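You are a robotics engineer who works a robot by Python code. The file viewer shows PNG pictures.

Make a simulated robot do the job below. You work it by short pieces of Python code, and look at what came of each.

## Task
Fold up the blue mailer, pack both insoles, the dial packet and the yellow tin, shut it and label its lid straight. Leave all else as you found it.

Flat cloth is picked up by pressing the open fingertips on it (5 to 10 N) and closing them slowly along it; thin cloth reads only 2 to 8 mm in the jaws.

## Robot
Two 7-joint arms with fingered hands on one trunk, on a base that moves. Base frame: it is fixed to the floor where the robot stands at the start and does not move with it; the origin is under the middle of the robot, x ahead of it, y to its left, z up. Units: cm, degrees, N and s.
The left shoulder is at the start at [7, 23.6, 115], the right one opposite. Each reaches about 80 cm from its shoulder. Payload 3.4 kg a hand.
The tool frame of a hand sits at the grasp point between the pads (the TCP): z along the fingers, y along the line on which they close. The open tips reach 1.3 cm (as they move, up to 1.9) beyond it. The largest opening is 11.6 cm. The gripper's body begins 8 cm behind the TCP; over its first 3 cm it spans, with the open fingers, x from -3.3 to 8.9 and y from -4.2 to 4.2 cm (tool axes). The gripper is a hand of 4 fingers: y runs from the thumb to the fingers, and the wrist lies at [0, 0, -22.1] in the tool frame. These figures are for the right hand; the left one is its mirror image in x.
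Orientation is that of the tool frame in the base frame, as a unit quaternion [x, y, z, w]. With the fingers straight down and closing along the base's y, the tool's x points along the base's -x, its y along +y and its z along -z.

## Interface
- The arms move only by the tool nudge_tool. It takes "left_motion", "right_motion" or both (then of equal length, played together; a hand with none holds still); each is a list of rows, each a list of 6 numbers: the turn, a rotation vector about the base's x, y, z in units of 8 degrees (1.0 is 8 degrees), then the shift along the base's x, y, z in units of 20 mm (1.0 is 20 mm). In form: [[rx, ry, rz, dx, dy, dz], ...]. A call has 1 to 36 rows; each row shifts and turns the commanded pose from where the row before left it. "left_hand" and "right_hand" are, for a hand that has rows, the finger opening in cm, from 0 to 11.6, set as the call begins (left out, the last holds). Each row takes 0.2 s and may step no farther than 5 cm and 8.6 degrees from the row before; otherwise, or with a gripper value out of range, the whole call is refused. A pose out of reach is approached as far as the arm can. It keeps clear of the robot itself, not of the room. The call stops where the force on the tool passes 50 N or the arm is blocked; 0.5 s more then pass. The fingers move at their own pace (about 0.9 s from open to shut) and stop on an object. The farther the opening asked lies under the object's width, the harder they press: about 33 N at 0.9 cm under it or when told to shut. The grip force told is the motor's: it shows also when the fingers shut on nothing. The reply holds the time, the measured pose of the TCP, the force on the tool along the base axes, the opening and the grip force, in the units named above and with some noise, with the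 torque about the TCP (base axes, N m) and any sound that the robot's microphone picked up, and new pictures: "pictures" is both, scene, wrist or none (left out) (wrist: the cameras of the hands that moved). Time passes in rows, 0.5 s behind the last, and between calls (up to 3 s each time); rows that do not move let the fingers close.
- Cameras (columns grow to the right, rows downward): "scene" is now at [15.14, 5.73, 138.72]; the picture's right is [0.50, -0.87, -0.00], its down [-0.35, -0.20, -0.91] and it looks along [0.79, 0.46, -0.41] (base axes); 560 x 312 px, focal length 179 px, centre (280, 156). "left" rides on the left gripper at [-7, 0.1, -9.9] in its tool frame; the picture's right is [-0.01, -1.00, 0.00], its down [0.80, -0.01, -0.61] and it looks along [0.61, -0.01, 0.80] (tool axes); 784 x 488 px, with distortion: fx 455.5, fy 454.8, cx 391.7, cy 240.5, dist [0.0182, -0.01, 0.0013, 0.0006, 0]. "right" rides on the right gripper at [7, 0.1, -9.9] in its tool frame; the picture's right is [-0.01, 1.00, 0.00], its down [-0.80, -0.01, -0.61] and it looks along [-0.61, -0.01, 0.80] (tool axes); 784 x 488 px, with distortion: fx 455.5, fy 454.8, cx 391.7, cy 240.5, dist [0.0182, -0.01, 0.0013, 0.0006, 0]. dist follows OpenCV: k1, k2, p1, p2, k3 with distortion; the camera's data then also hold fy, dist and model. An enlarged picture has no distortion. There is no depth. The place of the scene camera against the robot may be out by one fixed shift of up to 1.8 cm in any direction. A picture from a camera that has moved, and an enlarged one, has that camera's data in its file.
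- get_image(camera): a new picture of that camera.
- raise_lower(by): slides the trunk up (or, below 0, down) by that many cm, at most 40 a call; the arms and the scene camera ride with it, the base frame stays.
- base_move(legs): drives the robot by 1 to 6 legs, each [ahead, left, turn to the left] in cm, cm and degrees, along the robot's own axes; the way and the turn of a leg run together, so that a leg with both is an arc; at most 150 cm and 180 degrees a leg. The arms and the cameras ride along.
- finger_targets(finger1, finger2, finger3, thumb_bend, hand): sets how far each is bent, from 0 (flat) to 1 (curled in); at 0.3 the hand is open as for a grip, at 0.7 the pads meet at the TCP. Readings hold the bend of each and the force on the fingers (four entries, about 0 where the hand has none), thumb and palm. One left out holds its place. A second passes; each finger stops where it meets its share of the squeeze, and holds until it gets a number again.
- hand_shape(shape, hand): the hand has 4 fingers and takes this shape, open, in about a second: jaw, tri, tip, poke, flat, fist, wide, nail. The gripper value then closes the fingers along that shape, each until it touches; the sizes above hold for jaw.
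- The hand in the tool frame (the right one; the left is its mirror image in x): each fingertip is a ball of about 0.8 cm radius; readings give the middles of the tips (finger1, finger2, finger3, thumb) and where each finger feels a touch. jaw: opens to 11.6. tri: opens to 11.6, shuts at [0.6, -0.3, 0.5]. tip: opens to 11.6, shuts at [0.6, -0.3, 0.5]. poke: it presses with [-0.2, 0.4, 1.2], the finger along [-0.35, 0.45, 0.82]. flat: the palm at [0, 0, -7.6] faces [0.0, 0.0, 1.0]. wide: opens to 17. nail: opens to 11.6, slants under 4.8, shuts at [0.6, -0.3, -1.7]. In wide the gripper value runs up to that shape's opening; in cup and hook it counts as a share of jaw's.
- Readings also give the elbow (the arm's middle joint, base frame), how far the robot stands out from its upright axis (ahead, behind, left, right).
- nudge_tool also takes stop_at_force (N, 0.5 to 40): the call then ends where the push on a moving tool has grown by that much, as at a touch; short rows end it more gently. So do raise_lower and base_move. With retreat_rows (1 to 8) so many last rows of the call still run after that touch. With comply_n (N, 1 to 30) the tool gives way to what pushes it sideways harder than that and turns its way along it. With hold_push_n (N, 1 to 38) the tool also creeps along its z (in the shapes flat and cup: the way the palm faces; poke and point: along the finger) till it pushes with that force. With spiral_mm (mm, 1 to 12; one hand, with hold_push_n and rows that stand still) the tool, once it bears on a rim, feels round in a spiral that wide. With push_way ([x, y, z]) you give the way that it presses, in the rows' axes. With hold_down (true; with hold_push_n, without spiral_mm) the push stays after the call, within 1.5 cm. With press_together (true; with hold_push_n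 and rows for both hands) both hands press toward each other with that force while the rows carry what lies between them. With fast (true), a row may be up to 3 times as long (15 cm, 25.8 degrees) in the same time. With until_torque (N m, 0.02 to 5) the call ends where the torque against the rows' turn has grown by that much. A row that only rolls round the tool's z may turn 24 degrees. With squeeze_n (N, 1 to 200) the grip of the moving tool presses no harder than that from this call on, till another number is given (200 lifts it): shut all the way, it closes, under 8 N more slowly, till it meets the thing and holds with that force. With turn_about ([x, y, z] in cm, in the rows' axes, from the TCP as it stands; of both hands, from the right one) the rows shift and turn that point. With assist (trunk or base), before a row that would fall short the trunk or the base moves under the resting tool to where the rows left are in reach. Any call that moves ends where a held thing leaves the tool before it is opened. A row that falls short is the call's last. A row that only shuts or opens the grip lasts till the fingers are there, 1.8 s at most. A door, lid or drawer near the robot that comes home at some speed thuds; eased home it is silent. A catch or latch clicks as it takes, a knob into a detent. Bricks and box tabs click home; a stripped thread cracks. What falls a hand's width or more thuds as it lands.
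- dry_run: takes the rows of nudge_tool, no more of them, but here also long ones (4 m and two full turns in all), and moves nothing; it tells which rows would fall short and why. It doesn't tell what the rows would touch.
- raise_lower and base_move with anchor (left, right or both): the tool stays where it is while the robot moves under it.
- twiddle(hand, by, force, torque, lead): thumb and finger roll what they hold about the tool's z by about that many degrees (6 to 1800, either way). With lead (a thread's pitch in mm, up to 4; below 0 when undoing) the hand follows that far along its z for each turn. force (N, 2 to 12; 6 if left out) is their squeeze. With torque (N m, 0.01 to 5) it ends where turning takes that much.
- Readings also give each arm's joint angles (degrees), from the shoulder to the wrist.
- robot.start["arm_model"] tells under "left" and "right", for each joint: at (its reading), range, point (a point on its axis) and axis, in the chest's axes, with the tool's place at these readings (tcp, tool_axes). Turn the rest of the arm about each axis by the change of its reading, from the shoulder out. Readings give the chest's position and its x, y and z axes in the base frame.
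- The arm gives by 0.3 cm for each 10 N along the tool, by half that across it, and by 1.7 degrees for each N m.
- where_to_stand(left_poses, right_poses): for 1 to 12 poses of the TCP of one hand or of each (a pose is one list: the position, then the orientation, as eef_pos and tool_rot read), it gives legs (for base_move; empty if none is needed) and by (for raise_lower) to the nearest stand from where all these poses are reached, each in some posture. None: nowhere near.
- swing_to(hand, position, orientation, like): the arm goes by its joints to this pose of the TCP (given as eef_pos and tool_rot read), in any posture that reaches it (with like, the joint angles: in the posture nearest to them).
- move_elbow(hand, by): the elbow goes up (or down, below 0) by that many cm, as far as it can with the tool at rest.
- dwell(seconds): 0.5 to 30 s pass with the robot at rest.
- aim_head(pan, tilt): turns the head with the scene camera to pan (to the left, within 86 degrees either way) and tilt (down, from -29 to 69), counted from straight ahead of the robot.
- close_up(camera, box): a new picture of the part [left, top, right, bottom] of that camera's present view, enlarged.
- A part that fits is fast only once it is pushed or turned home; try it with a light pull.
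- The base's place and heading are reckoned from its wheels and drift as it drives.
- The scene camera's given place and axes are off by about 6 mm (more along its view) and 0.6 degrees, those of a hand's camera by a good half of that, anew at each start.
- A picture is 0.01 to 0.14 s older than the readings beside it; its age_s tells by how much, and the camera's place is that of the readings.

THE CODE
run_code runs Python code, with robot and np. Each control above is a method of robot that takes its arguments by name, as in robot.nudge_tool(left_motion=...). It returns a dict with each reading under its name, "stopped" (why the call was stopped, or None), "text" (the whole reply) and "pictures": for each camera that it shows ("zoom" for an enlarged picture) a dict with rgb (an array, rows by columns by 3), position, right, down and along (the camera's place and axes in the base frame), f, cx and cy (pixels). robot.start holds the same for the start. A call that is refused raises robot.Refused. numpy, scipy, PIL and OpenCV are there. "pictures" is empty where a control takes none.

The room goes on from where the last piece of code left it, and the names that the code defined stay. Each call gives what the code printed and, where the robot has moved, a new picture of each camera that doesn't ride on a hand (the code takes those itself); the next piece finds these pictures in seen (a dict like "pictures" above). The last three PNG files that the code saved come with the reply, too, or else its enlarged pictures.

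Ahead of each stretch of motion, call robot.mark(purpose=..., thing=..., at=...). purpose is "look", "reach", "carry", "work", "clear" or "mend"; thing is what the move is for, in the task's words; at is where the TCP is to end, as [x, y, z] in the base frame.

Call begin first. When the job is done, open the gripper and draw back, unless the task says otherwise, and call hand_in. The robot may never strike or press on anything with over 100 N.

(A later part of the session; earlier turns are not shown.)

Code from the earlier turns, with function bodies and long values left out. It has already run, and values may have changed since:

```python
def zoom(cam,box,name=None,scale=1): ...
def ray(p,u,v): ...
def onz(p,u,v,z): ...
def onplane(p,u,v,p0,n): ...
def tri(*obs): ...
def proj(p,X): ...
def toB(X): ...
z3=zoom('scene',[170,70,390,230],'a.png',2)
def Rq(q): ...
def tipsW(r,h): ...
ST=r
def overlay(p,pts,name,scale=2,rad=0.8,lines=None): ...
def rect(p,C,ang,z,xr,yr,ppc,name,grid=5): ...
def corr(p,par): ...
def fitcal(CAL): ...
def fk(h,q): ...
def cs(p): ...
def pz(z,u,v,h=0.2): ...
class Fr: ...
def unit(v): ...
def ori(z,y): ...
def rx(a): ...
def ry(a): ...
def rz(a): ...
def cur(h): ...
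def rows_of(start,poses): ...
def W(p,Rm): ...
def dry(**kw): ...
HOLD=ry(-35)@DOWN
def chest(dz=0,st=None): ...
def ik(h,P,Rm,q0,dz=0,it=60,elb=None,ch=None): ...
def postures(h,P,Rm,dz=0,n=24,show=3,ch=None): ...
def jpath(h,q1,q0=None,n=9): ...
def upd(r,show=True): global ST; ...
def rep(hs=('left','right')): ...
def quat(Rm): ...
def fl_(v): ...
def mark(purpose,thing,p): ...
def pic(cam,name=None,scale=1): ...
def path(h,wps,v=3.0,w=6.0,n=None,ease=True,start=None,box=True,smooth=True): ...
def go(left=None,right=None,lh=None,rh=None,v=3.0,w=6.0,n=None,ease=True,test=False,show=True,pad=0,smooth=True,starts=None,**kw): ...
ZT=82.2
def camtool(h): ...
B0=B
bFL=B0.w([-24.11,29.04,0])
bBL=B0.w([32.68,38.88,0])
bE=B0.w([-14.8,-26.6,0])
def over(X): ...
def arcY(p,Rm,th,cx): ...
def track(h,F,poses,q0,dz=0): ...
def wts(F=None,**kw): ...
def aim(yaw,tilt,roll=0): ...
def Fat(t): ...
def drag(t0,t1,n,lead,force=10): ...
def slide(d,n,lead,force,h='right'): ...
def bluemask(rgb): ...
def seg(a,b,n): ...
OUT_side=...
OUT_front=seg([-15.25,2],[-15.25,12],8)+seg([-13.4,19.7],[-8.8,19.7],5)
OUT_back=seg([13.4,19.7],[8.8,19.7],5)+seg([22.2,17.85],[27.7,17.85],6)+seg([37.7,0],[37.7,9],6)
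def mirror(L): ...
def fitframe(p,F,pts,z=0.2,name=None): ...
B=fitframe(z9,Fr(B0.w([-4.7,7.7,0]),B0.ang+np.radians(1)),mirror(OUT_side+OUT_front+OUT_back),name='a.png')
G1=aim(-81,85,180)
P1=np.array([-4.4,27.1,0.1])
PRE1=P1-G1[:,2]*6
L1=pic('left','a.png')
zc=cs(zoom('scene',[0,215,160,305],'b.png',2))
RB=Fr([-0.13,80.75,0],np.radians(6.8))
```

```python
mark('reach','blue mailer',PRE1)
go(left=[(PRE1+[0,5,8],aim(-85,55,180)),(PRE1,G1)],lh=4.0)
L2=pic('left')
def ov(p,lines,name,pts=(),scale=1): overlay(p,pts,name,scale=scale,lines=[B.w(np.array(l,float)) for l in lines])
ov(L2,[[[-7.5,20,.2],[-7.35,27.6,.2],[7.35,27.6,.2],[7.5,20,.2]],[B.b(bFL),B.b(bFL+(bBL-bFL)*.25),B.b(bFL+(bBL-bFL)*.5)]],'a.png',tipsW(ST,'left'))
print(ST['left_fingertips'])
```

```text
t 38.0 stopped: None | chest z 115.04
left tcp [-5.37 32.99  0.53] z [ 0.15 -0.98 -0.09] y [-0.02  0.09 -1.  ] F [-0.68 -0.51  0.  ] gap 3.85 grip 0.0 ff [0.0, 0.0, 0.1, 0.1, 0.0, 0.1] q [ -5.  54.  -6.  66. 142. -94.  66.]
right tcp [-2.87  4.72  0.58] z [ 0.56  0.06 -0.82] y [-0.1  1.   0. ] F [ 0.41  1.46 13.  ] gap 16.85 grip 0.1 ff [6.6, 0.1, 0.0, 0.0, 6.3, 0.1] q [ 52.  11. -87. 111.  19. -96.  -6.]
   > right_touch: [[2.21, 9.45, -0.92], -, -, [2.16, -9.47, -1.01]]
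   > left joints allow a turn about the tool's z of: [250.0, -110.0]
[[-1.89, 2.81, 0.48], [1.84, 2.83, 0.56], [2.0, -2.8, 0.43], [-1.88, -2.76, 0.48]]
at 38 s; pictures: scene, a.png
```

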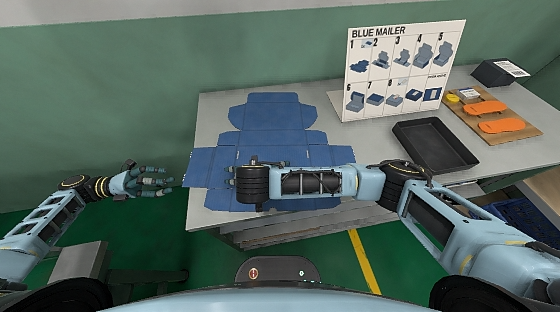

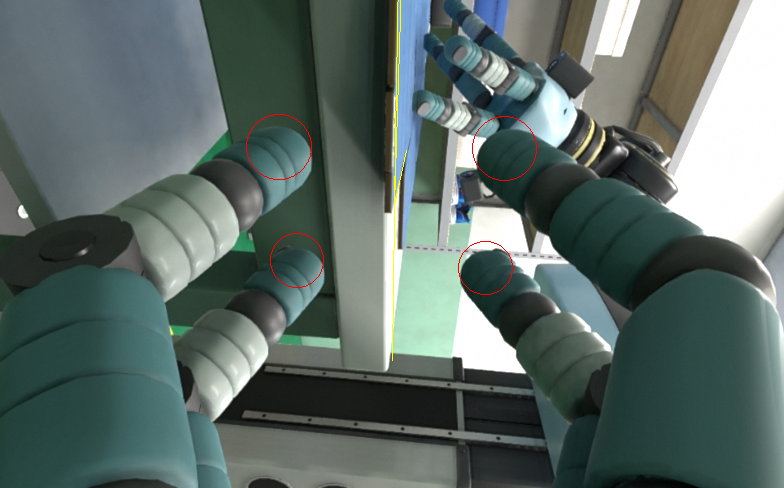

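```python
def Fplace(phi,df,dl):
    f=unit((bE-bFL)[:2]);l=unit((bBL-bFL)[:2]);nf=np.array([f[1],-f[0]]);nl=np.array([-l[1],l[0]])
    c=bFL[:2]+np.linalg.solve(np.array([nf,nl]),[-df,-dl])
    return Fr([c[0],c[1],ZT],B0.ang+np.radians(phi))
def lidpose(p,Rm,th,back=0):
    c=np.array([15.35,0,0.15]);Q=ry(back)
    return arcY(c+Q@(np.array(p,float)-c),Q@Rm,th,7.95)
for phi,df,dl in [(22,13.8,19.8),(27,14.0,21.2)]:
    F=Fplace(phi,df,dl);print(phi,'robot',RB.b(F.o),'B0',B0.b(F.o))
    for n,p in [('flap',[24.5,17.85,0]),('side',[0,27.6,0]),('earpair',[-12.1,15,0]),('floorFL',[-8,12.5,0])]: print(n,over(F.w(p)),end=' ')
    print()
    for be in (10,22):
        G=aim(-90+be,87,180)
        track('left',F,[lidpose([24.5,16.8,0.1],G,t,b) for t,b in ((0,0),(30,0),(60,0),(90,0),(120,15))],[23,45,-15,51,130,-76,78]);print()
    G=aim(-55,88,0)
    track('left',F,[arcY([-13.2,14.2,0.1],G,t,-7.95) for t in (0,30,60,90,120)],[-30,50,20,110,130,-80,-100],dz=8);print()
```

```text
22 robot [40.37  6.98 82.2 ] B0 [-7.24 11.87  0.  ]
flap (-33.9, 2.8) side (-7.8, 7.2) earpair (1.3, -7.7) floorFL (-3.3, -9.3) 
    [24.5 16.8  0.1] [ 27.  36. -14.  40. 133. -78.  70.] err 0.0 m 31 elbow [-7. 38. 14.]
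    [22.3 16.8  8.4] [ 12.  41.  -3.  68. 136. -70.  53.] err 0.0 m 28 elbow [-11.  42.  13.]
    [16.3 16.8 14.5] [ -5.  41.  11.  91. 137. -67.  31.] err 0.0 m 27 elbow [-17.  45.  12.]
    [ 8.  16.8 16.7] [-19.  33.  22. 108. 135. -71.   6.] err 0.0 m 29 elbow [-23.  45.  11.]
    [ 1.9 16.8 15.4] [-28.  25.  26. 116. 133. -76. -10.] err 0.0 m 28 elbow [-28.  43.  10.]

    [24.5 16.8  0.1] [ 10.  38.  -7.  62. 137. -58.  73.] err 0.0 m 27 elbow [-12.  41.  12.]
    [22.3 16.8  8.4] [  2.  36.   3.  77. 140. -59.  49.] err 0.0 m 24 elbow [-15.  42.  11.]
    [16.3 16.8 14.5] [ -7.  32.  13.  91. 141. -65.  26.] err 0.0 m 23 elbow [-19.  42.  10.]
    [ 8.  16.8 16.7] [-15.  24.  21. 102. 139. -77.   1.] err 0.0 m 25 elbow [-23.  41.   8.]
    [ 1.9 16.8 15.4] [-22.  19.  23. 108. 137. -85. -14.] err 0.0 m 27 elbow [-27.  40.   8.]

    [-13.2  14.2   0.1] [ -58.   -7.   11.  104.  127.  -61. -141.] err 0.0 m 8 elbow [-46.  34.  24.]
    [-12.5  14.2   2.7] [-66.   4.   8. 126. 109. -40. -93.] err 3.0 m 0 elbow [-46.  39.  27.]
    [-10.6  14.2   4.7] [-66.  26.  10. 137.  84. -35. -24.] err 0.7 m 0 elbow [-39.  48.  28.]
    [-8.  14.2  5.4] [-50.  39.  13. 132.  88. -55.  16.] err 0.0 m 12 elbow [-31.  50.  25.]
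    [-5.4 14.2  4.7] [-28.  46.   2. 113. 105. -71.  35.] err 0.0 m 31 elbow [-23.  49.  23.]

27 robot [40.81  5.63 82.2 ] B0 [-6.82 10.52  0.  ]
flap (-32.0, 3.1) side (-5.7, 5.2) earpair (2.1, -10.4) floorFL (-2.6, -11.6) 
    [24.5 16.8  0.1] [ 13.  39.  -9.  57. 136. -67.  72.] err 0.0 m 28 elbow [-7. 43. 12.]
    [22.3 16.8  8.4] [  1.  42.   2.  79. 137. -62.  53.] err 0.0 m 27 elbow [-11.  46.  12.]
    [16.3 16.8 14.5] [-14.  39.  15. 100. 137. -60.  31.] err 0.0 m 27 elbow [-16.  48.  12.]
    [ 8.  16.8 16.7] [-26.  29.  24. 116. 133. -65.   5.] err 0.0 m 28 elbow [-22.  48.  11.]
    [ 1.9 16.8 15.4] [-34.  21.  27. 123. 130. -71. -12.] err 0.0 m 21 elbow [-28.  47.  11.]

    [24.5 16.8  0.1] [  0.  38.  -3.  73. 139. -50.  73.] err 0.0 m 25 elbow [-12.  45.  11.]
    [22.3 16.8  8.4] [ -7.  34.   8.  86. 139. -52.  49.] err 0.0 m 25 elbow [-14.  45.  10.]
    [16.3 16.8 14.5] [-14.  28.  17.  99. 138. -60.  25.] err 0.0 m 26 elbow [-18.  45.   9.]
    [ 8.  16.8 16.7] [-21.  19.  23. 109. 136. -72.   0.] err 0.0 m 28 elbow [-23.  43.   8.]
    [ 1.9 16.8 15.4] [-27.  13.  24. 114. 134. -81. -16.] err 0.0 m 30 elbow [-27.  43.   8.]

    [-13.2  14.2   0.1] [ -60.  -14.    8.  104.  127.  -59. -147.] err 0.0 m 6 elbow [-44.  36.  25.]
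    [-12.5  14.2   2.7] [ -66.    5.   -2.  127.  116.  -29. -103.] err 5.9 m 0 elbow [-42.  44.  27.]
    [-10.6  14.2   4.7] [-63.  65. -12. 140. 121.  12. -45.] err 0.0 m 3 elbow [-19.  58.  33.]
    [-8.  14.2  5.4] [-61.  87.   1. 136. 150.  -2. -22.] err 0.0 m 5 elbow [-9. 56. 38.]
    [-5.4 14.2  4.7] [-66. 102.  24. 121. 164. -27. -11.] err 15.9 m 0 elbow [-3. 52. 41.]
at 38 s; pictures: none, as the robot has not moved
```

```python
F=Fplace(21,13.2,19.5)
for be,dz in ((25,8),(25,14)):
    G=aim(-90+be,88,0)
    track('left',F,[arcY([-12.4,15.6,0.1],G,t,-7.95) for t in (0,30,60,90,120)],[-40,30,20,110,130,-80,-120],dz=dz);print()
mark('reach','blue mailer',P1)
go(left=[(P1,G1)],v=0.6,ease=False,stop_at_force=4)
L3=pic('left','a.png')
z=cs(zoom('scene',[150,150,230,200]));overlay(z,tipsW(ST,'left'),'b.png')
print(B.b(tipsW(ST,'left')))
```

```text
[-12.4  15.6   0.1] [ -55.    4.   13.  102.  126.  -66. -134.] err 0.0 m 11 elbow [-43.  37.  23.]
    [-11.8  15.6   2.3] [-64.  16.  11. 118. 121. -49. -95.] err 0.0 m 2 elbow [-42.  43.  27.]
    [-10.2  15.6   4. ] [-66.  38.  11. 126. 120. -37. -51.] err 0.0 m 0 elbow [-35.  50.  29.]
    [-8.  15.6  4.6] [-58.  58.   9. 122. 128. -40. -17.] err 0.0 m 8 elbow [-26.  53.  31.]
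    [-5.8 15.6  4. ] [-32.  68. -12. 108. 141. -53.   6.] err 0.0 m 23 elbow [-19.  52.  30.]

    [-12.4  15.6   0.1] [ -45.    4.   12.   84.  127.  -71. -142.] err 0.0 m 21 elbow [-40.  36.  25.]
    [-11.8  15.6   2.3] [ -55.   14.    7.  103.  122.  -52. -102.] err 0.0 m 11 elbow [-41.  41.  29.]
    [-10.2  15.6   4. ] [-55.  34.   3. 113. 120. -41. -58.] err 0.0 m 11 elbow [-35.  48.  31.]
    [-8.  15.6  4.6] [-45.  51.  -4. 109. 124. -44. -22.] err 0.0 m 21 elbow [-26.  51.  32.]
    [-5.8 15.6  4. ] [-23.  55. -19.  95. 131. -59.   4.] err 0.0 m 33 elbow [-20.  49.  31.]

t 41.1 stopped: None | chest z 115.04
left tcp [-4.52 27.07  0.32] z [ 0.16 -0.98 -0.09] y [-0.01  0.09 -1.  ] F [0.23 0.17 0.8 ] gap 3.85 grip 0.1 ff [0.1, 0.4, 0.0, 0.0, 0.0, 0.1] q [ -8.  51.  -7.  77. 140. -84.  68.]
right tcp [-2.73  4.6   0.61] z [ 0.56  0.06 -0.82] y [-0.1  1.   0. ] F [-0.95  1.85 14.9 ] gap 16.85 grip 0.1 ff [7.4, 0.1, 0.0, 0.1, 6.8, 0.1] q [ 52.  11. -87. 111.  19. -96.  -6.]
   > left_touch: [-, [2.32, 2.92, 1.41], -, -]
   > right_touch: [[2.24, 9.41, -0.94], -, -, [2.17, -9.54, -0.84]]
   > left joints allow a turn about the tool's z of: [250.0, -110.0]
[[-2.61 27.15 -2.51]
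 [-6.28 26.47 -2.56]
 [-6.4  26.07  3.06]
 [-2.57 26.66  3.04]]
at 41 s; pictures: scene, a.png, b.png
```

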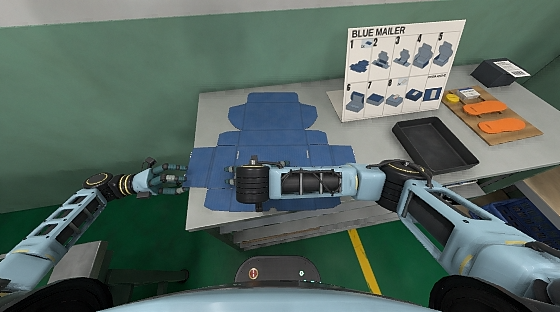

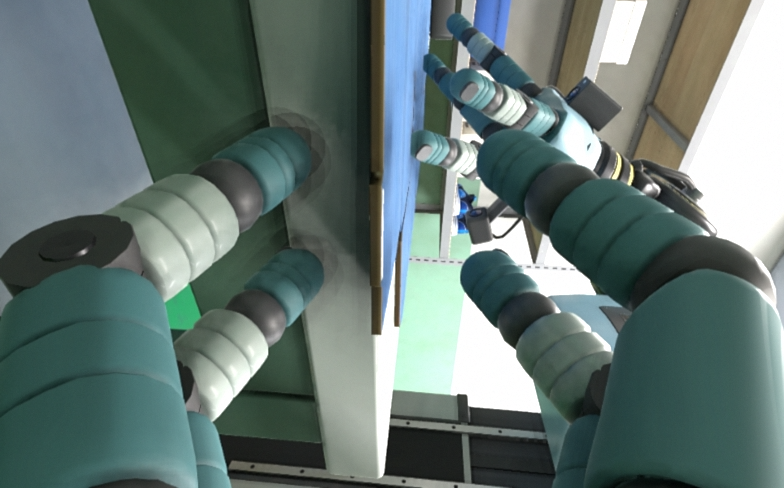

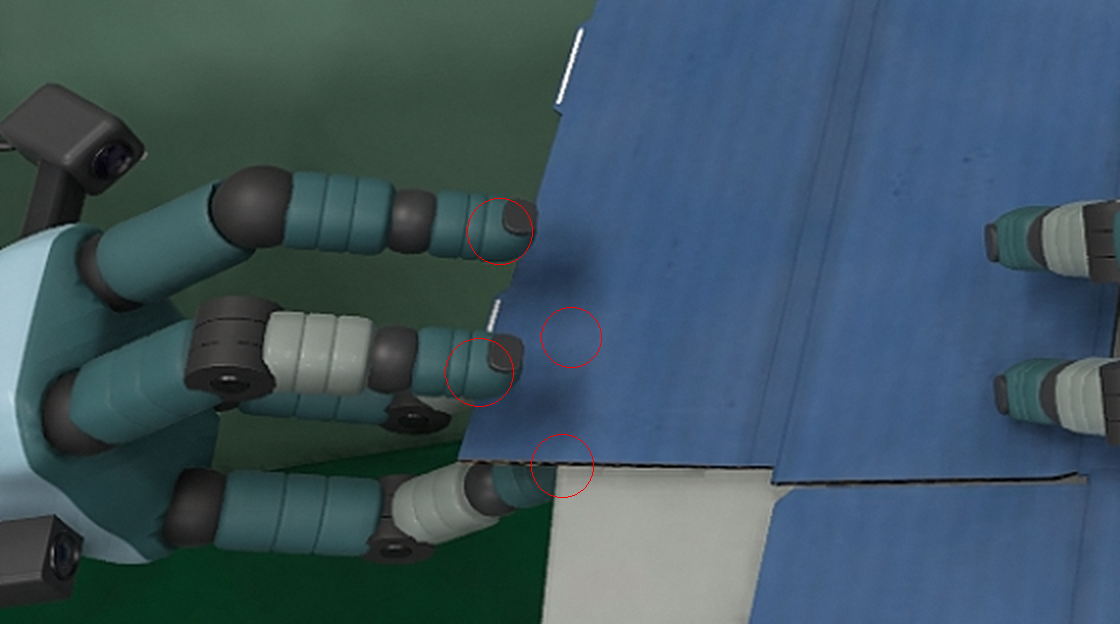

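```python
mark('reach','blue mailer',P1+[0,0.15,0])
go(left=[(np.array([-4.52,27.25,0.12]),G1)],lh=0,n=2,pad=3,squeeze_n=14)
print(ST['left_fingertips'],ST['left_bend'])
L3=pic('left','a.png')
z=cs(zoom('scene',[150,150,230,200]));overlay(z,tipsW(ST,'left'),'b.png')
```

```text
t 42.8 stopped: None | chest z 115.04
left tcp [-4.53 27.41  0.04] z [ 0.16 -0.98 -0.08] y [-0.01  0.08 -1.  ] F [0.27 1.17 0.2 ] gap 0.0 grip 14.1 ff [7.9, 5.5, 5.8, 0.0, 4.3, 0.0] q [ -8.  51.  -7.  76. 140. -85.  68.]
right tcp [-2.72  4.49  0.56] z [ 0.57  0.05 -0.82] y [-0.09  1.    0.  ] F [ 0.1  -1.43 14.2 ] gap 16.84 grip 0.1 ff [5.2, 0.0, 0.0, 0.1, 9.8, 0.0] q [ 52.  11. -87. 111.  19. -96.  -6.]
   > left_touch: [[-1.81, 0.38, 0.76], [1.89, 0.27, 0.59], [1.96, -0.11, 0.41], [-1.9, -0.1, 0.49]]
   > right_touch: [[2.22, 9.47, -0.91], -, -, [2.07, -9.4, -0.92]]
   > left joints allow a turn about the tool's z of: [250.0, -110.0]
[[-1.95, 0.82, 0.56], [1.89, 0.79, 0.49], [1.9, -0.67, 0.48], [-1.86, -0.7, 0.4]] [0.7, 0.7, 0.7, 0.7]
at 43 s; pictures: scene, a.png, b.png
```

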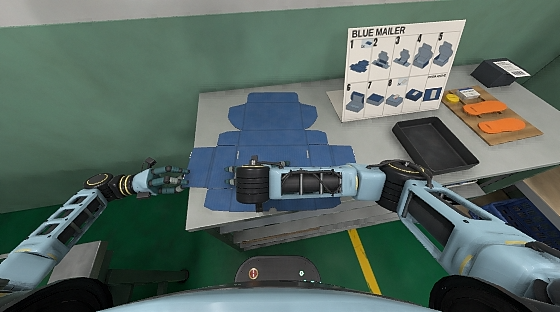

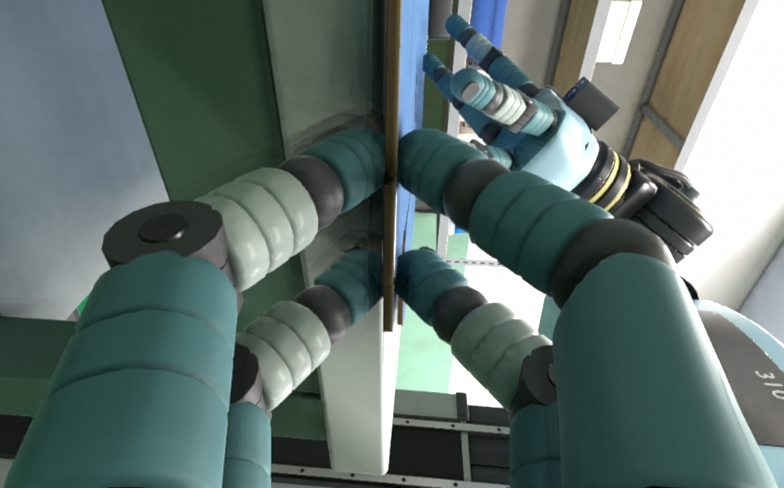

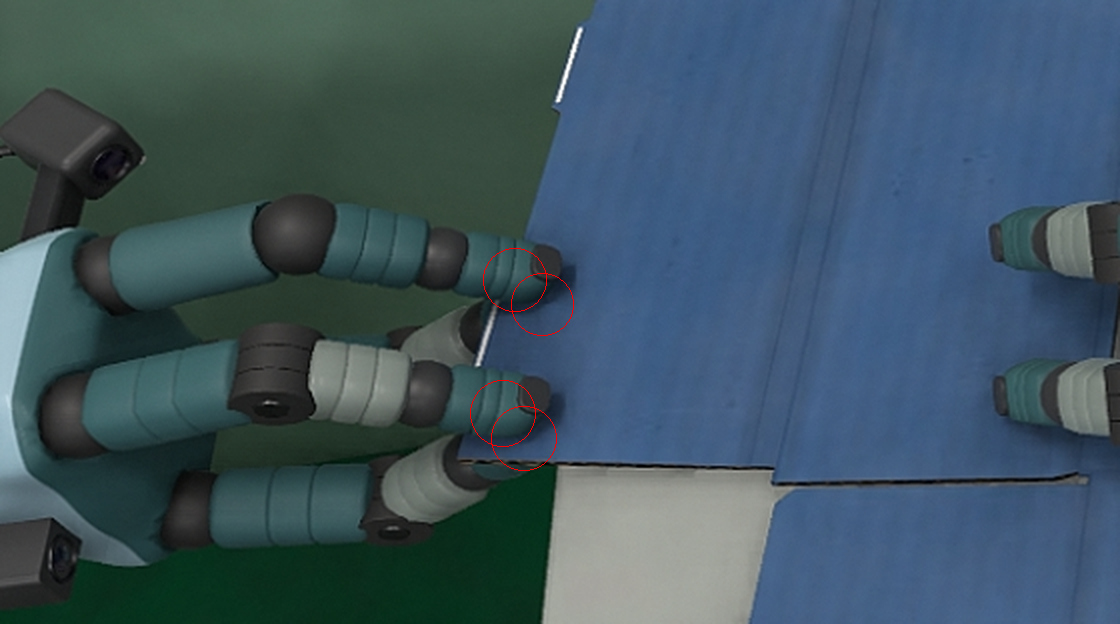

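```python
F=Fplace(21,13.2,19.5)
pR=B.b(cur('right')[0]);RR=B.R.T@cur('right')[1]
mark('clear','blue mailer',pR+[0.5,-0.5,3])
go(right=[(pR+[0.5,-0.5,3],RR)],n=2,show=False)
def between(Fa,Fb,t): return Fr(Fa.o+(Fb.o-Fa.o)*t,Fa.ang+(Fb.ang-Fa.ang)*t)
pL=B.b(cur('left')[0])+[0,0,0.12];RL=B.R.T@cur('left')[1]
def toB_(G,p,Rm): return B.b(G.w(p)),B.R.T@G.wR(Rm)
lw=[toB_(between(B,F,t),pL,RL) for t in (0.25,0.5,0.75,1)]
rw=[toB_(F,[0.5,-2.5,3.4],HOLD)]
robot.mark(purpose='carry',thing='blue mailer',at=fl_(F.w(pL)))
go(left=lw,right=rw,n=10,rh=8.0)
z9=cs(zoom('scene',[140,90,370,235]))
B=fitframe(z9,F,mirror(OUT_side+OUT_front+OUT_back),name='a.png')
print([over(B.w([x,17.85,0])) for x in (22,24.5,27)]); rep()
```

```text
t 46.4 stopped: None | chest z 114.97
left tcp [-17.13  30.     0.08] z [ 0.48 -0.87 -0.08] y [-0.04  0.07 -1.  ] F [ 0.21 -0.64  0.2 ] gap 0.0 grip 13.6 ff [12.6, 13.5, 13.6, 0.1, 12.9, 0.1] q [-51.  29.  30. 101. 135. -81.  66.]
right tcp [-2.11  3.88  3.45] z [ 0.53  0.2  -0.82] y [-0.34  0.94  0.  ] F [ 0.38 -0.15  0.  ] gap 8.08 grip 0.2 ff [0.0, 0.0, 0.0, 0.0, 0.0, 0.0] q [ 56.  19. -84. 118.  26. -88. -19.]
   > left_touch: [[-1.83, 0.17, 0.46], [1.91, 0.26, 0.32], [1.93, -0.11, 0.55], [-1.97, -0.14, 0.41]]
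   > left joints allow a turn about the tool's z of: [250.0, -120.0]
   > right joints allow a turn about the tool's z of: [180.0, -210.0]
shift [-0.56 -0.03 -0.93] median px 0.57 | in B0 [-8.4  11.84  0.  ] 20.07
[(-31.0, 1.8), (-33.5, 2.3), (-35.9, 2.7)]
t 46.4 stopped: None | chest z 114.97
left tcp [-4.31 27.18  0.08] z [ 0.17 -0.98 -0.08] y [-0.02  0.08 -1.  ] F [-0.01 -0.67  0.2 ] gap 0.0 grip 13.6 ff [12.6, 13.5, 13.6, 0.1, 12.9, 0.1] q [-51.  29.  30. 101. 135. -81.  66.]
right tcp [ 1.23 -2.44  3.45] z [ 0.57  0.01 -0.82] y [-0.01  1.    0.  ] F [ 0.31 -0.27  0.  ] gap 8.08 grip 0.2 ff [0.0, 0.0, 0.0, 0.0, 0.0, 0.0] q [ 56.  19. -84. 118.  26. -88. -19.]
   > left_touch: [[-1.83, 0.17, 0.46], [1.91, 0.26, 0.32], [1.93, -0.11, 0.55], [-1.97, -0.14, 0.41]]
   > left joints allow a turn about the tool's z of: [250.0, -120.0]
   > right joints allow a turn about the tool's z of: [180.0, -210.0]
at 46 s; pictures: scene, a.png
```

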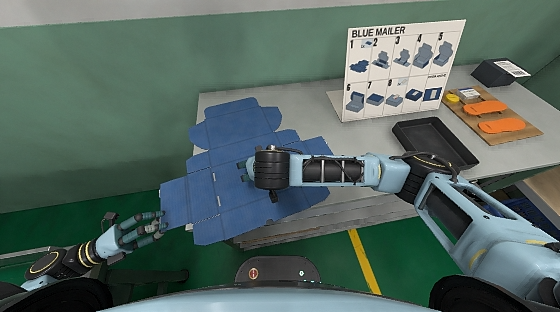

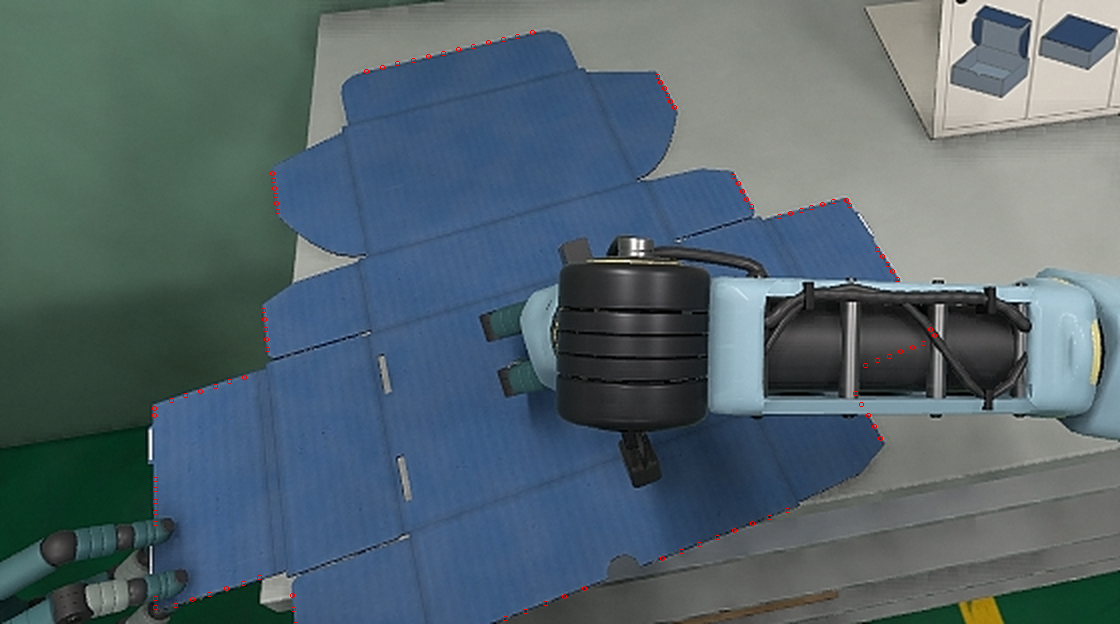

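```python
pL=B.b(cur('left')[0]);RL=B.R.T@cur('left')[1]
mark('carry','blue mailer',pL+[0.3,0.9,0])
go(left=[(pL+[0.3,0.9,0],RL)],right=[([0.6,-1.8,2.75],HOLD)],n=3,show=False)
def press(h,force=10,n=4,way=(0,0,-1),show=True):
    return upd(robot.nudge_tool(**{h+'_motion':[[0.]*6]*n},hold_push_n=force,push_way=list(way),hold_down=True),show)
mark('work','blue mailer',[0.6,-1.8,2.4])
press('right',10,show=False)
z9=cs(zoom('scene',[140,90,370,255]))
B=fitframe(z9,Fr(B.w([0.3,0.9,0]),B.ang),mirror(OUT_side+OUT_front+OUT_back),name='a.png')
print([over(B.w([x,17.85,0])) for x in (22,24.5,27)]); rep()
GL=aim(-90+16,87,180)
PL=np.array([24.6,16.85,0.1])
for y,x in ((1,-1.9),(1,1.9)):
    t=PL+GL@np.array([x,0,0.5]);print(t,over(B.w(t)))
```

```text
shift [-0.08  0.08 -0.11] median px 0.51 | in B0 [-8.53 12.83  0.  ] 19.96
[(-31.1, 2.8), (-33.5, 3.2), (-36.0, 3.7)]
t 48.9 stopped: None | chest z 115.04
left tcp [-4.35 27.28  0.21] z [ 0.17 -0.98 -0.08] y [-0.02  0.08 -1.  ] F [ 0.35 -0.63  0.3 ] gap 0.05 grip 13.9 ff [12.7, 13.4, 14.5, 0.1, 11.5, 0.0] q [-49.  27.  32.  99. 132. -84.  68.]
right tcp [ 0.4  -2.79  2.46] z [ 0.58  0.   -0.82] y [-0.01  1.    0.  ] F [ 1.92 -0.65 12.5 ] gap 8.03 grip 0.1 ff [8.4, 0.0, 0.1, 0.0, 4.2, 0.1] q [ 55.  18. -86. 118.  23. -89. -17.]
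   > left_touch: [[-1.79, 0.13, 0.36], [1.9, 0.24, 0.42], [1.92, -0.15, 0.53], [-1.93, -0.17, 0.41]]
   > right_touch: [[2.36, 5.35, 1.18], -, -, [2.23, -5.32, 1.24]]
   > right joints allow a turn about the tool's z of: [180.0, -210.0]
[26.56 16.89  0.07] (-35.7, 2.7)
[22.91 15.85  0.07] (-32.3, 1.0)
at 49 s; pictures: scene, a.png
```

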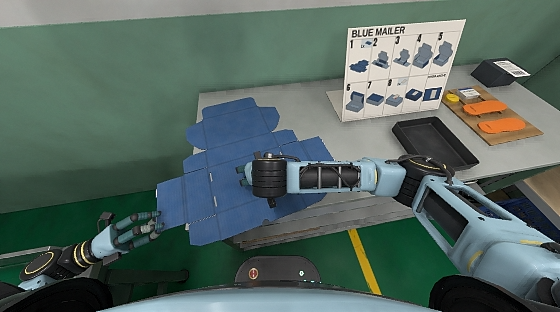

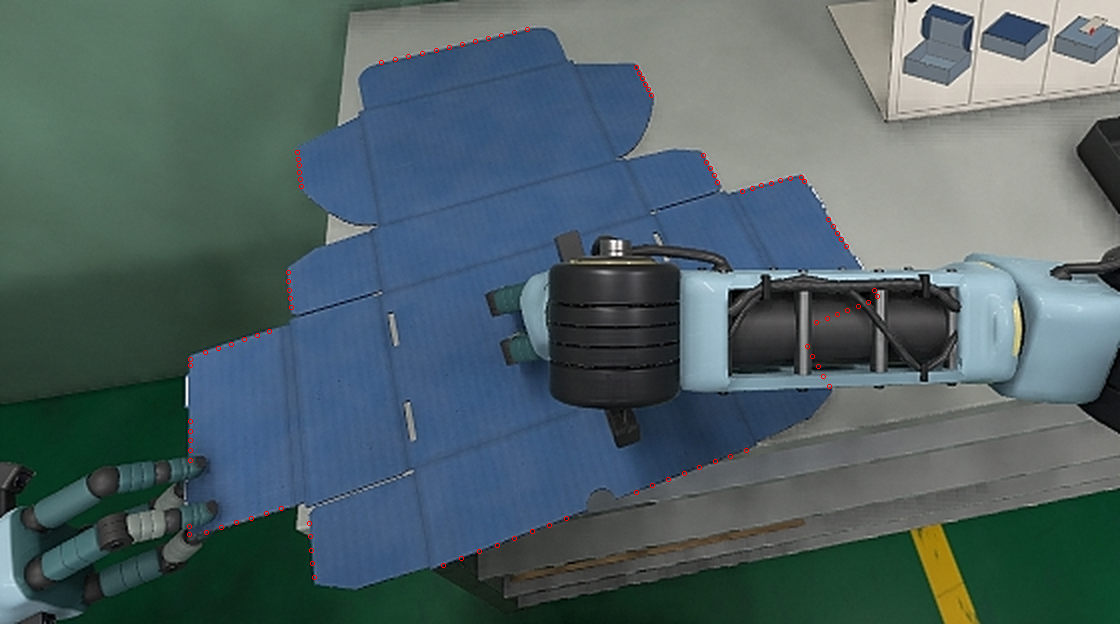

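```python
L4=pic('left','a.png')
zz=cs(zoom('scene',[225,115,305,175],'b.png',2))
GL=aim(-90+12,87,180);PL=np.array([24.8,16.85,0.1])
PREL=PL-GL[:,2]*3.5
way=[([-4.6,31.5,0.2],B.R.T@cur('left')[1]),([9,31.8,0.4],GL),([20,25.5,0.3],GL),(PREL,GL)]
go(left=way,test=True)
print(dry(left=[W(*x) for x in way]+[W(*lidpose(PL,GL,t,b)) for t,b in ((0,0),(30,0),(60,0),(90,3),(120,15))])['text'])
```

```text
15 rows; every row is in reach
left fingertips at the last pose, as now bent (base frame): [[51.7, 123.1, 81.7], [48.8, 120.7, 81.7], [48.8, 120.7, 83.0], [51.7, 123.1, 83.1]]
every row is in reach
left fingertips at the last pose, as now bent (base frame): [[32.0, 109.1, 99.9], [33.2, 108.9, 96.3], [32.1, 108.2, 96.0], [30.7, 108.5, 99.5]]
at 49 s; pictures: scene, a.png, b.png
```

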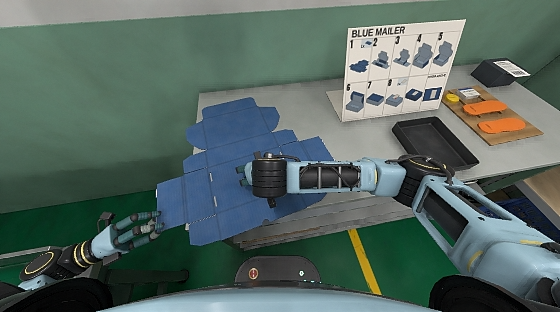

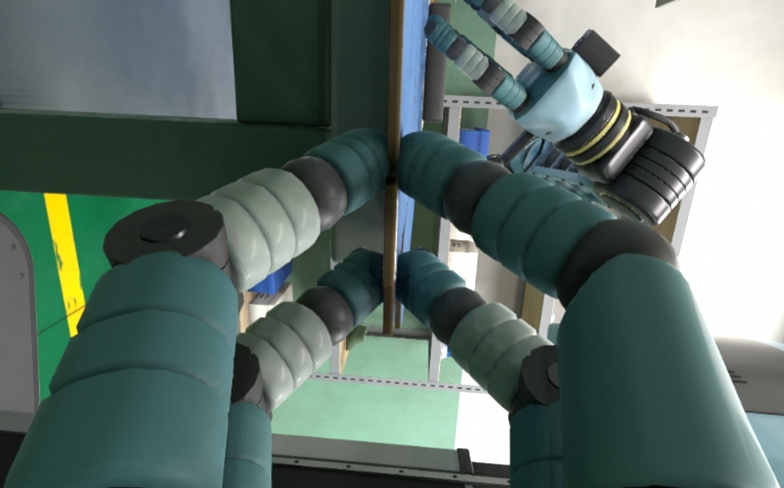

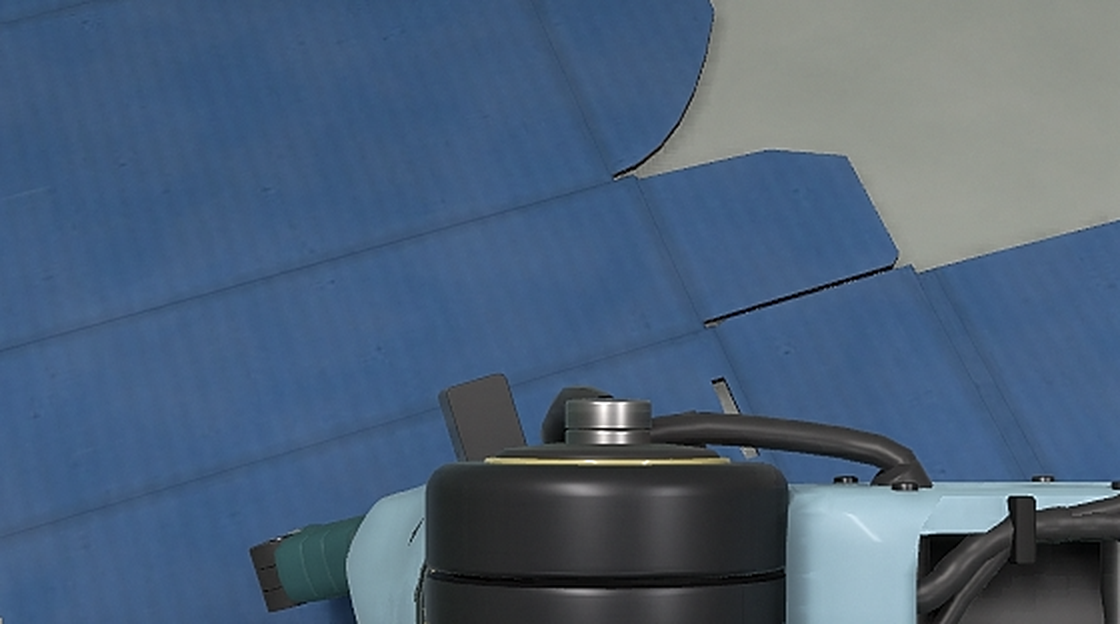

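```python
P,Rm=cur('right')
for u,v in ((590,30),(620,57),(598,78),(572,50),(704,155),(680,128)):
    X=onplane(L4,u,v,B.w([0,-1.8,0]),B.R[:,1]);print('box',B.b(X),'tool',Rm.T@(X-P))
mark('reach','blue mailer lid',PL)
pL=B.b(cur('left')[0]);RL=B.R.T@cur('left')[1]
st=cur('left')
rows=[[0.]*6]+rows_of(st,path('left',way))
upd(robot.nudge_tool(left_motion=rows,left_hand=3.0))
L5=pic('left')
ov(L5,[[[22,17.85,.2],[27.9,17.85,.2]],[[8.6,19.7,.2],[13.5,19.7,.2]]],'a.png',tipsW(ST,'left'))
z=cs(zoom('scene',[140,100,230,156]));overlay(z,tipsW(ST,'left'),'b.png')
```

```text
box [-0.68 -1.8  13.02] tool [-5.2   1.   -9.26]
box [-2.54 -1.8  15.75] tool [ -5.25   1.02 -12.55]
box [-4.16 -1.8  14.44] tool [ -3.17   1.02 -12.42]
box [-2.15 -1.8  11.97] tool [-3.4   1.01 -9.24]
box [-10.03  -1.8   24.59] tool [ -4.21   1.06 -24.1 ]
box [-7.85 -1.8  21.95] tool [ -4.47   1.05 -20.68]
t 53.5 stopped: None | chest z 115.02
left tcp [24.17 20.12  0.24] z [ 0.21 -0.98 -0.05] y [-0.01  0.05 -1.  ] F [-0.27 -0.53  0.  ] gap 2.98 grip 0.0 ff [0.0, 0.0, 0.0, 0.1, 0.1, 0.0] q [ 26.  34.   1.  37. 121. -86.  71.]
right tcp [ 0.34 -2.81  2.5 ] z [ 0.57  0.01 -0.82] y [-0.01  1.    0.  ] F [-0.91 -1.11  8.3 ] gap 7.68 grip 0.7 ff [6.7, 0.1, 0.0, 0.0, 2.4, 0.0] q [ 55.  18. -86. 118.  23. -89. -17.]
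   > right_touch: [[2.25, 4.67, 1.29], -, -, [2.36, -5.05, 1.35]]
   > left joints allow a turn about the tool's z of: [240.0, -100.0]
at 54 s; pictures: scene, a.png, b.png
```

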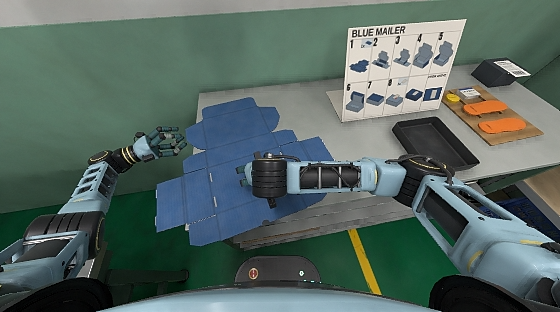

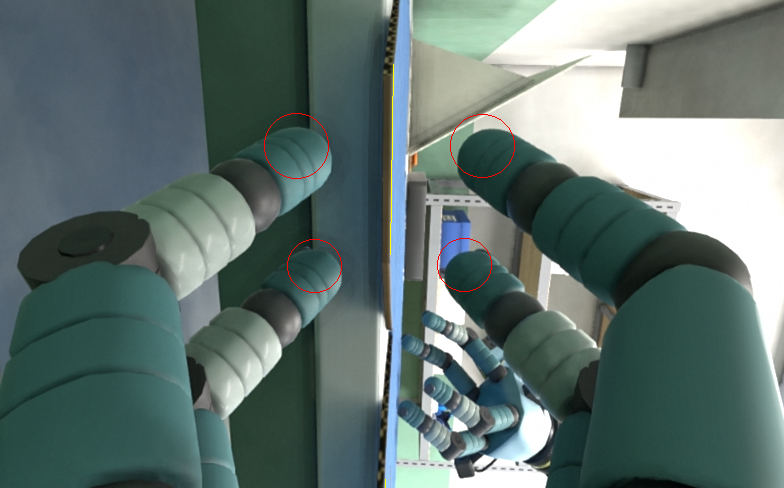

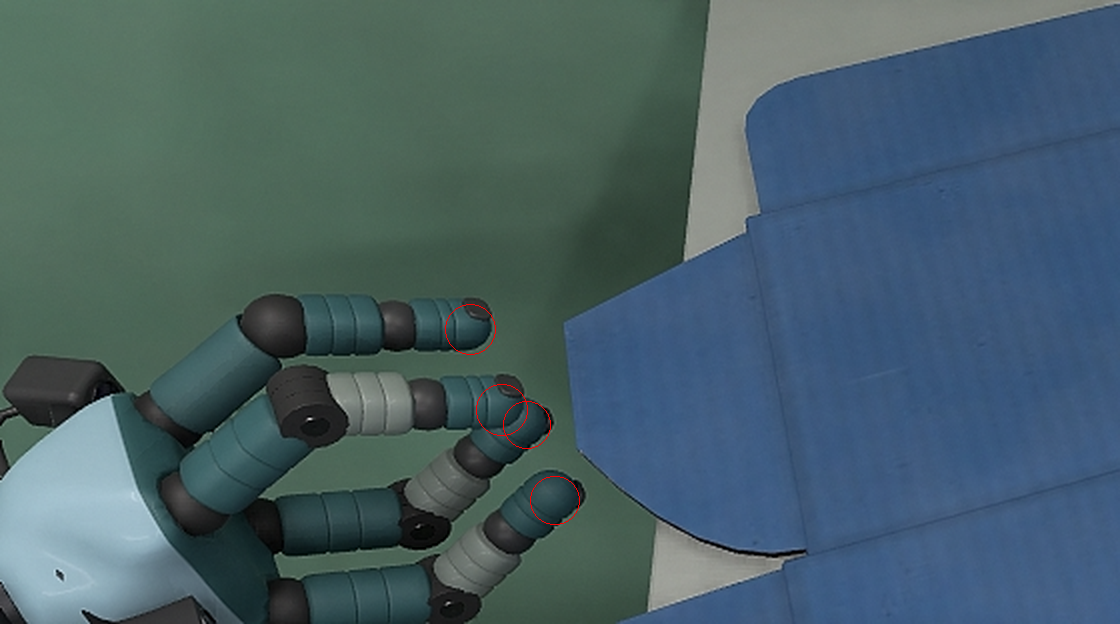

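```python
go(left=[(PL,GL)],v=0.7,ease=False,stop_at_force=4,show=False); print(ST['stopped'],B.b(cur('left')[0]),ST['left_finger forces'])
go(left=[(PL-[0,0,0.03],GL)],lh=0,n=1,pad=2,squeeze_n=14,show=False); print(ST['left_finger forces'],ST['left_finger_gap'],ST.get('left_touch'))
PLa=B.b(cur('left')[0]);GLa=B.R.T@cur('left')[1];PLa[2]=0.1
mark('work','blue mailer back wall',lidpose(PLa,GLa,60)[0])
go(left=[lidpose(PLa,GLa,t) for t in range(10,61,10)],v=1.6)
L5=pic('left','a.png')
z=cs(zoom('scene',[150,70,350,200],'b.png',2))
```

```text
None [24.84 16.83 -0.02] [0.0, 0.0, 0.0, 0.1, 0.0, 0.0]
[1.4, 0.1, 0.0, 0.1, 1.8, 0.0] 0.04 [[-1.87, 0.31, 0.51], None, None, [-1.96, 0.05, 0.51]]
t 60.0 stopped: None | chest z 114.99
left tcp [16.53 16.98 14.71] z [ 0.15 -0.98  0.15] y [ 0.86  0.05 -0.51] F [ 1.52 -0.11 -2.4 ] gap 0.04 grip 14.3 ff [14.1, 14.3, 11.1, 0.0, 14.9, 0.1] q [ -1.  30.  20.  90. 126. -78.  38.]
right tcp [ 0.41 -2.74  2.62] z [ 0.57  0.01 -0.82] y [-0.01  1.    0.  ] F [ 0.12 -1.75  9.7 ] gap 7.71 grip 0.7 ff [6.8, 0.1, 0.0, 0.0, 3.2, 0.1] q [ 55.  18. -85. 118.  23. -89. -17.]
   > left_touch: [[-1.76, 0.32, 0.46], [1.96, 0.38, 0.49], [1.84, 0.12, 0.38], [-1.97, -0.03, 0.37]]
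   > right_touch: [[2.29, 4.73, 1.31], -, -, [2.23, -5.12, 1.35]]
   > left joints allow a turn about the tool's z of: [210.0, -150.0]
at 60 s; pictures: scene, a.png, b.png
```

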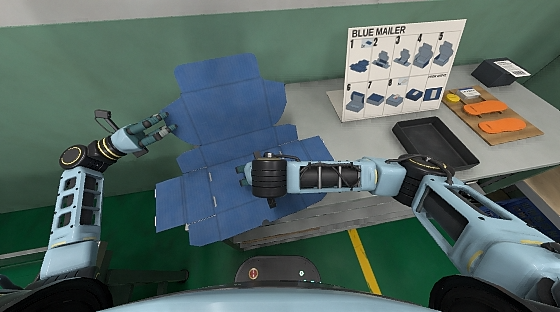

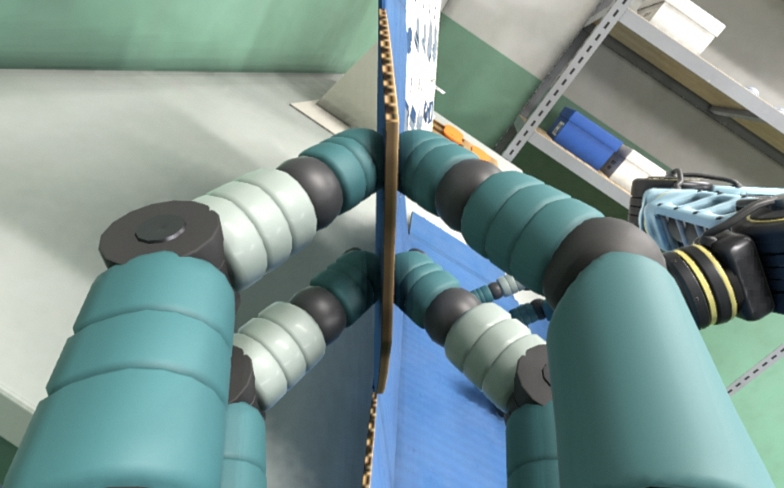

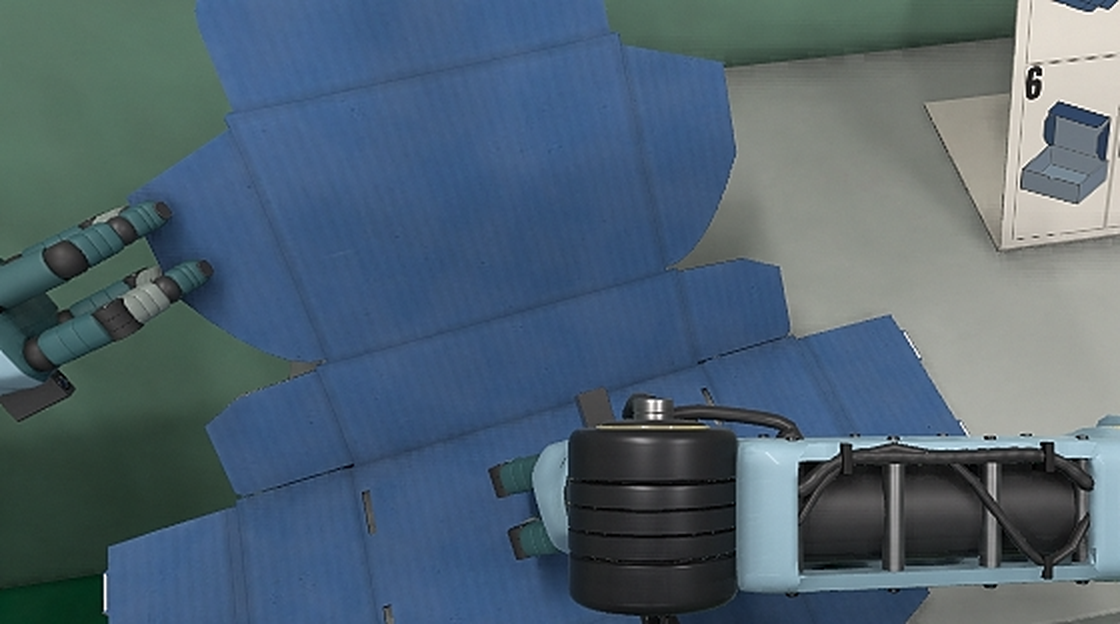

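```python
def moment(h,c,axis):
    P,_=cur(h);Fb=np.array(ST[h+'_force'])@B.R;Tb=np.array(ST[h+'_wrist_torque'])@B.R*100
    return float(np.dot(np.cross(B.b(P)-np.array(c),Fb)+Tb,axis))
upd(robot.dwell(seconds=1.0)); print(ST['left_wrist_torque'],'M',moment('left',[7.95,0,0],[0,1,0]))
def model(tb=0,tl=0,tf=0,eb=(0,0),ef=(0,0),df=(0,0),ff=0,so=(0,0),si=(0,0)):
    """wire model of the mailer; angles in degrees; index 0 = left"""
    L=[[[-7.95,-12.55,.2],[-7.95,12.55,.2],[7.95,12.55,.2],[7.95,-12.55,.2],[-7.95,-12.55,.2]]]
    def rot(P,c,Q): return (np.array(P,float)-c)@Q.T+c
    cb,cf,cl,ce=np.array([7.95,0,.2]),np.array([-7.95,0,.2]),np.array([15.35,0,.2]),np.array([30.9,0,.2])
    back=lambda P: rot(P,cb,ry(-tb)); front=lambda P: rot(P,cf,ry(tf)); lid=lambda P: back(rot(P,cl,ry(-tl)))
    L+=[back([[7.95,12.25,.2],[15.35,12.25,.2],[15.35,-12.25,.2],[7.95,-12.25,.2]]),front([[-7.95,12.25,.2],[-15.25,12.25,.2],[-15.25,-12.25,.2],[-7.95,-12.25,.2]]),
        lid([[15.35,11.5,.2],[30.9,11.5,.2],[30.9,-11.5,.2],[15.35,-11.5,.2]]),lid(rot([[30.9,11,.2],[37.7,11,.2],[37.7,-11,.2],[30.9,-11,.2]],ce,ry(-ff)))]
    for i,s in enumerate((1,-1)):
        m=np.array([1,s,1]);ear=np.array([[8.3,12.25,.2],[8.3,19.7,.2],[13.5,19.7,.2],[14.75,17.3,.2],[15.05,12.25,.2]])
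        L+=[back(rot(ear*m,np.array([0,12.25*s,.2]),rx(s*eb[i]))),front(rot(ear*m*[-1,1,1],np.array([0,12.25*s,.2]),rx(s*ef[i])))]
        L+=[lid(rot(np.array([[15.5,11.5,.2],[16.7,14.4,.2],[18.9,16.2,.2],[22,17.85,.2],[27.9,17.85,.2],[30.2,11.5,.2]])*m,np.array([0,11.5*s,.2]),rx(s*df[i])))]
        side=lambda P: rot(P,np.array([0,12.55*s,.2]),rx(s*so[i]))
        L+=[side(np.array([[-8.1,12.55,.2],[-8.1,19.9,.2],[8.1,19.9,.2],[8.1,12.55,.2]])*m)]
        st=lambda P: side(rot(P,np.array([0,19.9*s,.2]),rx(s*si[i]/2)))
        L+=[st(rot(np.array([[-7.6,20.5,.2],[-7.35,27.6,.2],[7.35,27.6,.2],[7.6,20.5,.2]])*m,np.array([0,20.5*s,.2]),rx(s*si[i]/2)))]
    return L
z=cs(zoom('scene',[140,50,360,230]))
ov(z,model(tb=60),'b.png',scale=2)
```

```text
t 61.0 stopped: None | chest z 114.99
left tcp [16.5  16.98 14.7 ] z [ 0.15 -0.98  0.15] y [ 0.86  0.05 -0.51] F [ 0.   0.  -3.1] gap 0.04 grip 14.3 ff [14.0, 14.4, 10.9, 0.1, 15.0, 0.0] q [ -1.  30.  20.  89. 126. -78.  38.]
right tcp [ 0.4  -2.74  2.61] z [ 0.57  0.01 -0.82] y [-0.01  1.    0.  ] F [-0.76 -0.39 10.  ] gap 7.71 grip 0.5 ff [6.7, 0.0, 0.1, 0.0, 2.8, 0.1] q [ 55.  18. -85. 118.  23. -89. -17.]
   > left_touch: [[-1.72, 0.4, 0.5], [1.89, 0.35, 0.51], [1.84, 0.16, 0.37], [-1.88, 0.03, 0.39]]
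   > right_touch: [[2.3, 4.82, 1.26], -, -, [2.23, -5.23, 1.26]]
[0.03, -0.05, 0.1] M 20.69834604426937
at 61 s; pictures: scene, b.png
```

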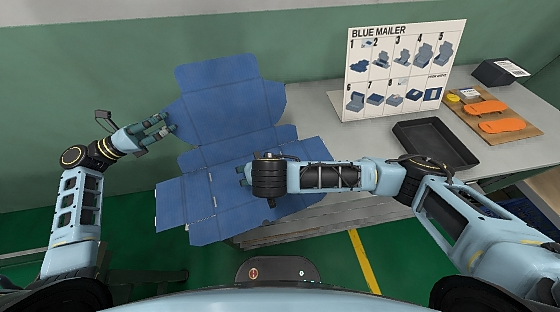

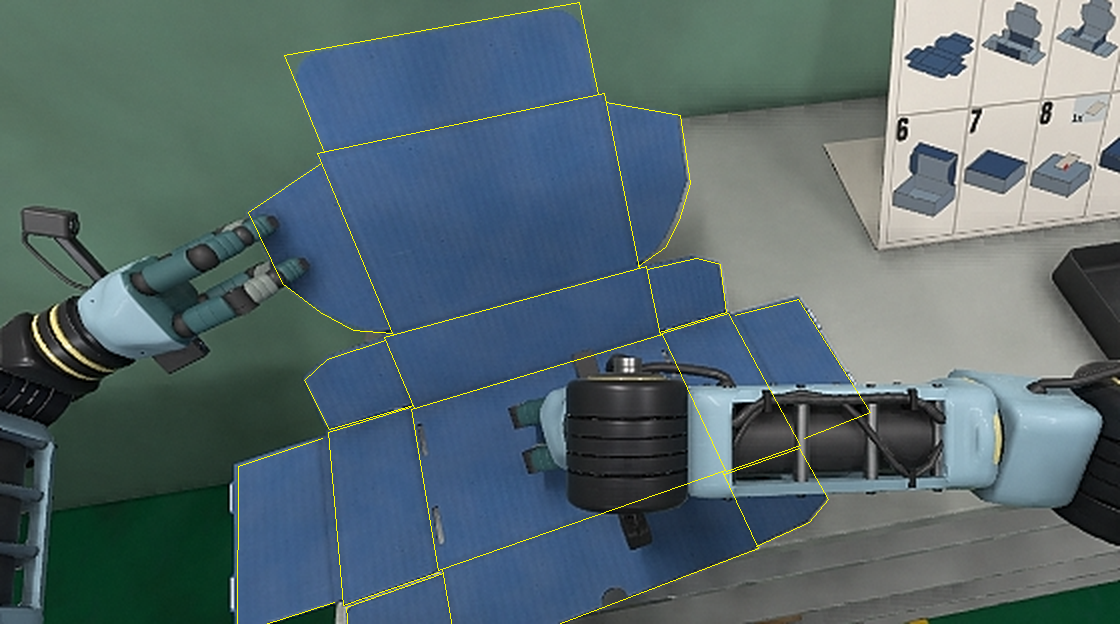

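```python
mark('work','blue mailer back wall',lidpose(PLa,GLa,116,3)[0])
go(left=[lidpose(PLa,GLa,t,b) for t,b in ((70,0),(80,0),(90,0),(100,1),(108,2),(116,3))],v=1.6,pad=6)
print('M',moment('left',[7.95,0,0],[0,1,0]),ST['left_wrist_torque'])
L5=pic('left','a.png')
z=cs(zoom('scene',[140,50,360,230]));ov(z,model(tb=116,tl=-3),'b.png',scale=2)
```

```text
t 64.8 stopped: None | chest z 115.06
left tcp [ 0.94 17.07 15.72] z [-0.04 -0.98  0.21] y [0.92 0.04 0.39] F [ 2.8   3.06 -3.  ] gap 0.04 grip 13.7 ff [14.1, 15.0, 12.3, 0.0, 15.1, 0.0] q [-20.  13.  34. 113. 125. -94. -10.]
right tcp [ 0.32 -2.67  2.41] z [ 0.57  0.01 -0.82] y [-0.01  1.    0.  ] F [-2.9   0.48 10.6 ] gap 7.78 grip 0.5 ff [7.6, 0.1, 0.0, 0.0, 2.8, 0.1] q [ 55.  18. -85. 118.  24. -89. -18.]
   > left_touch: [[-1.79, 0.28, 0.51], [1.88, 0.28, 0.48], [1.83, 0.01, 0.39], [-1.76, -0.01, 0.46]]
   > right_touch: [[2.3, 5.0, 1.25], -, -, [2.28, -5.23, 1.32]]
   > left joints allow a turn about the tool's z of: [170.0, -210.0]
M 24.378805204931137 [0.01, 0.02, 0.07]
at 65 s; pictures: scene, a.png, b.png
```

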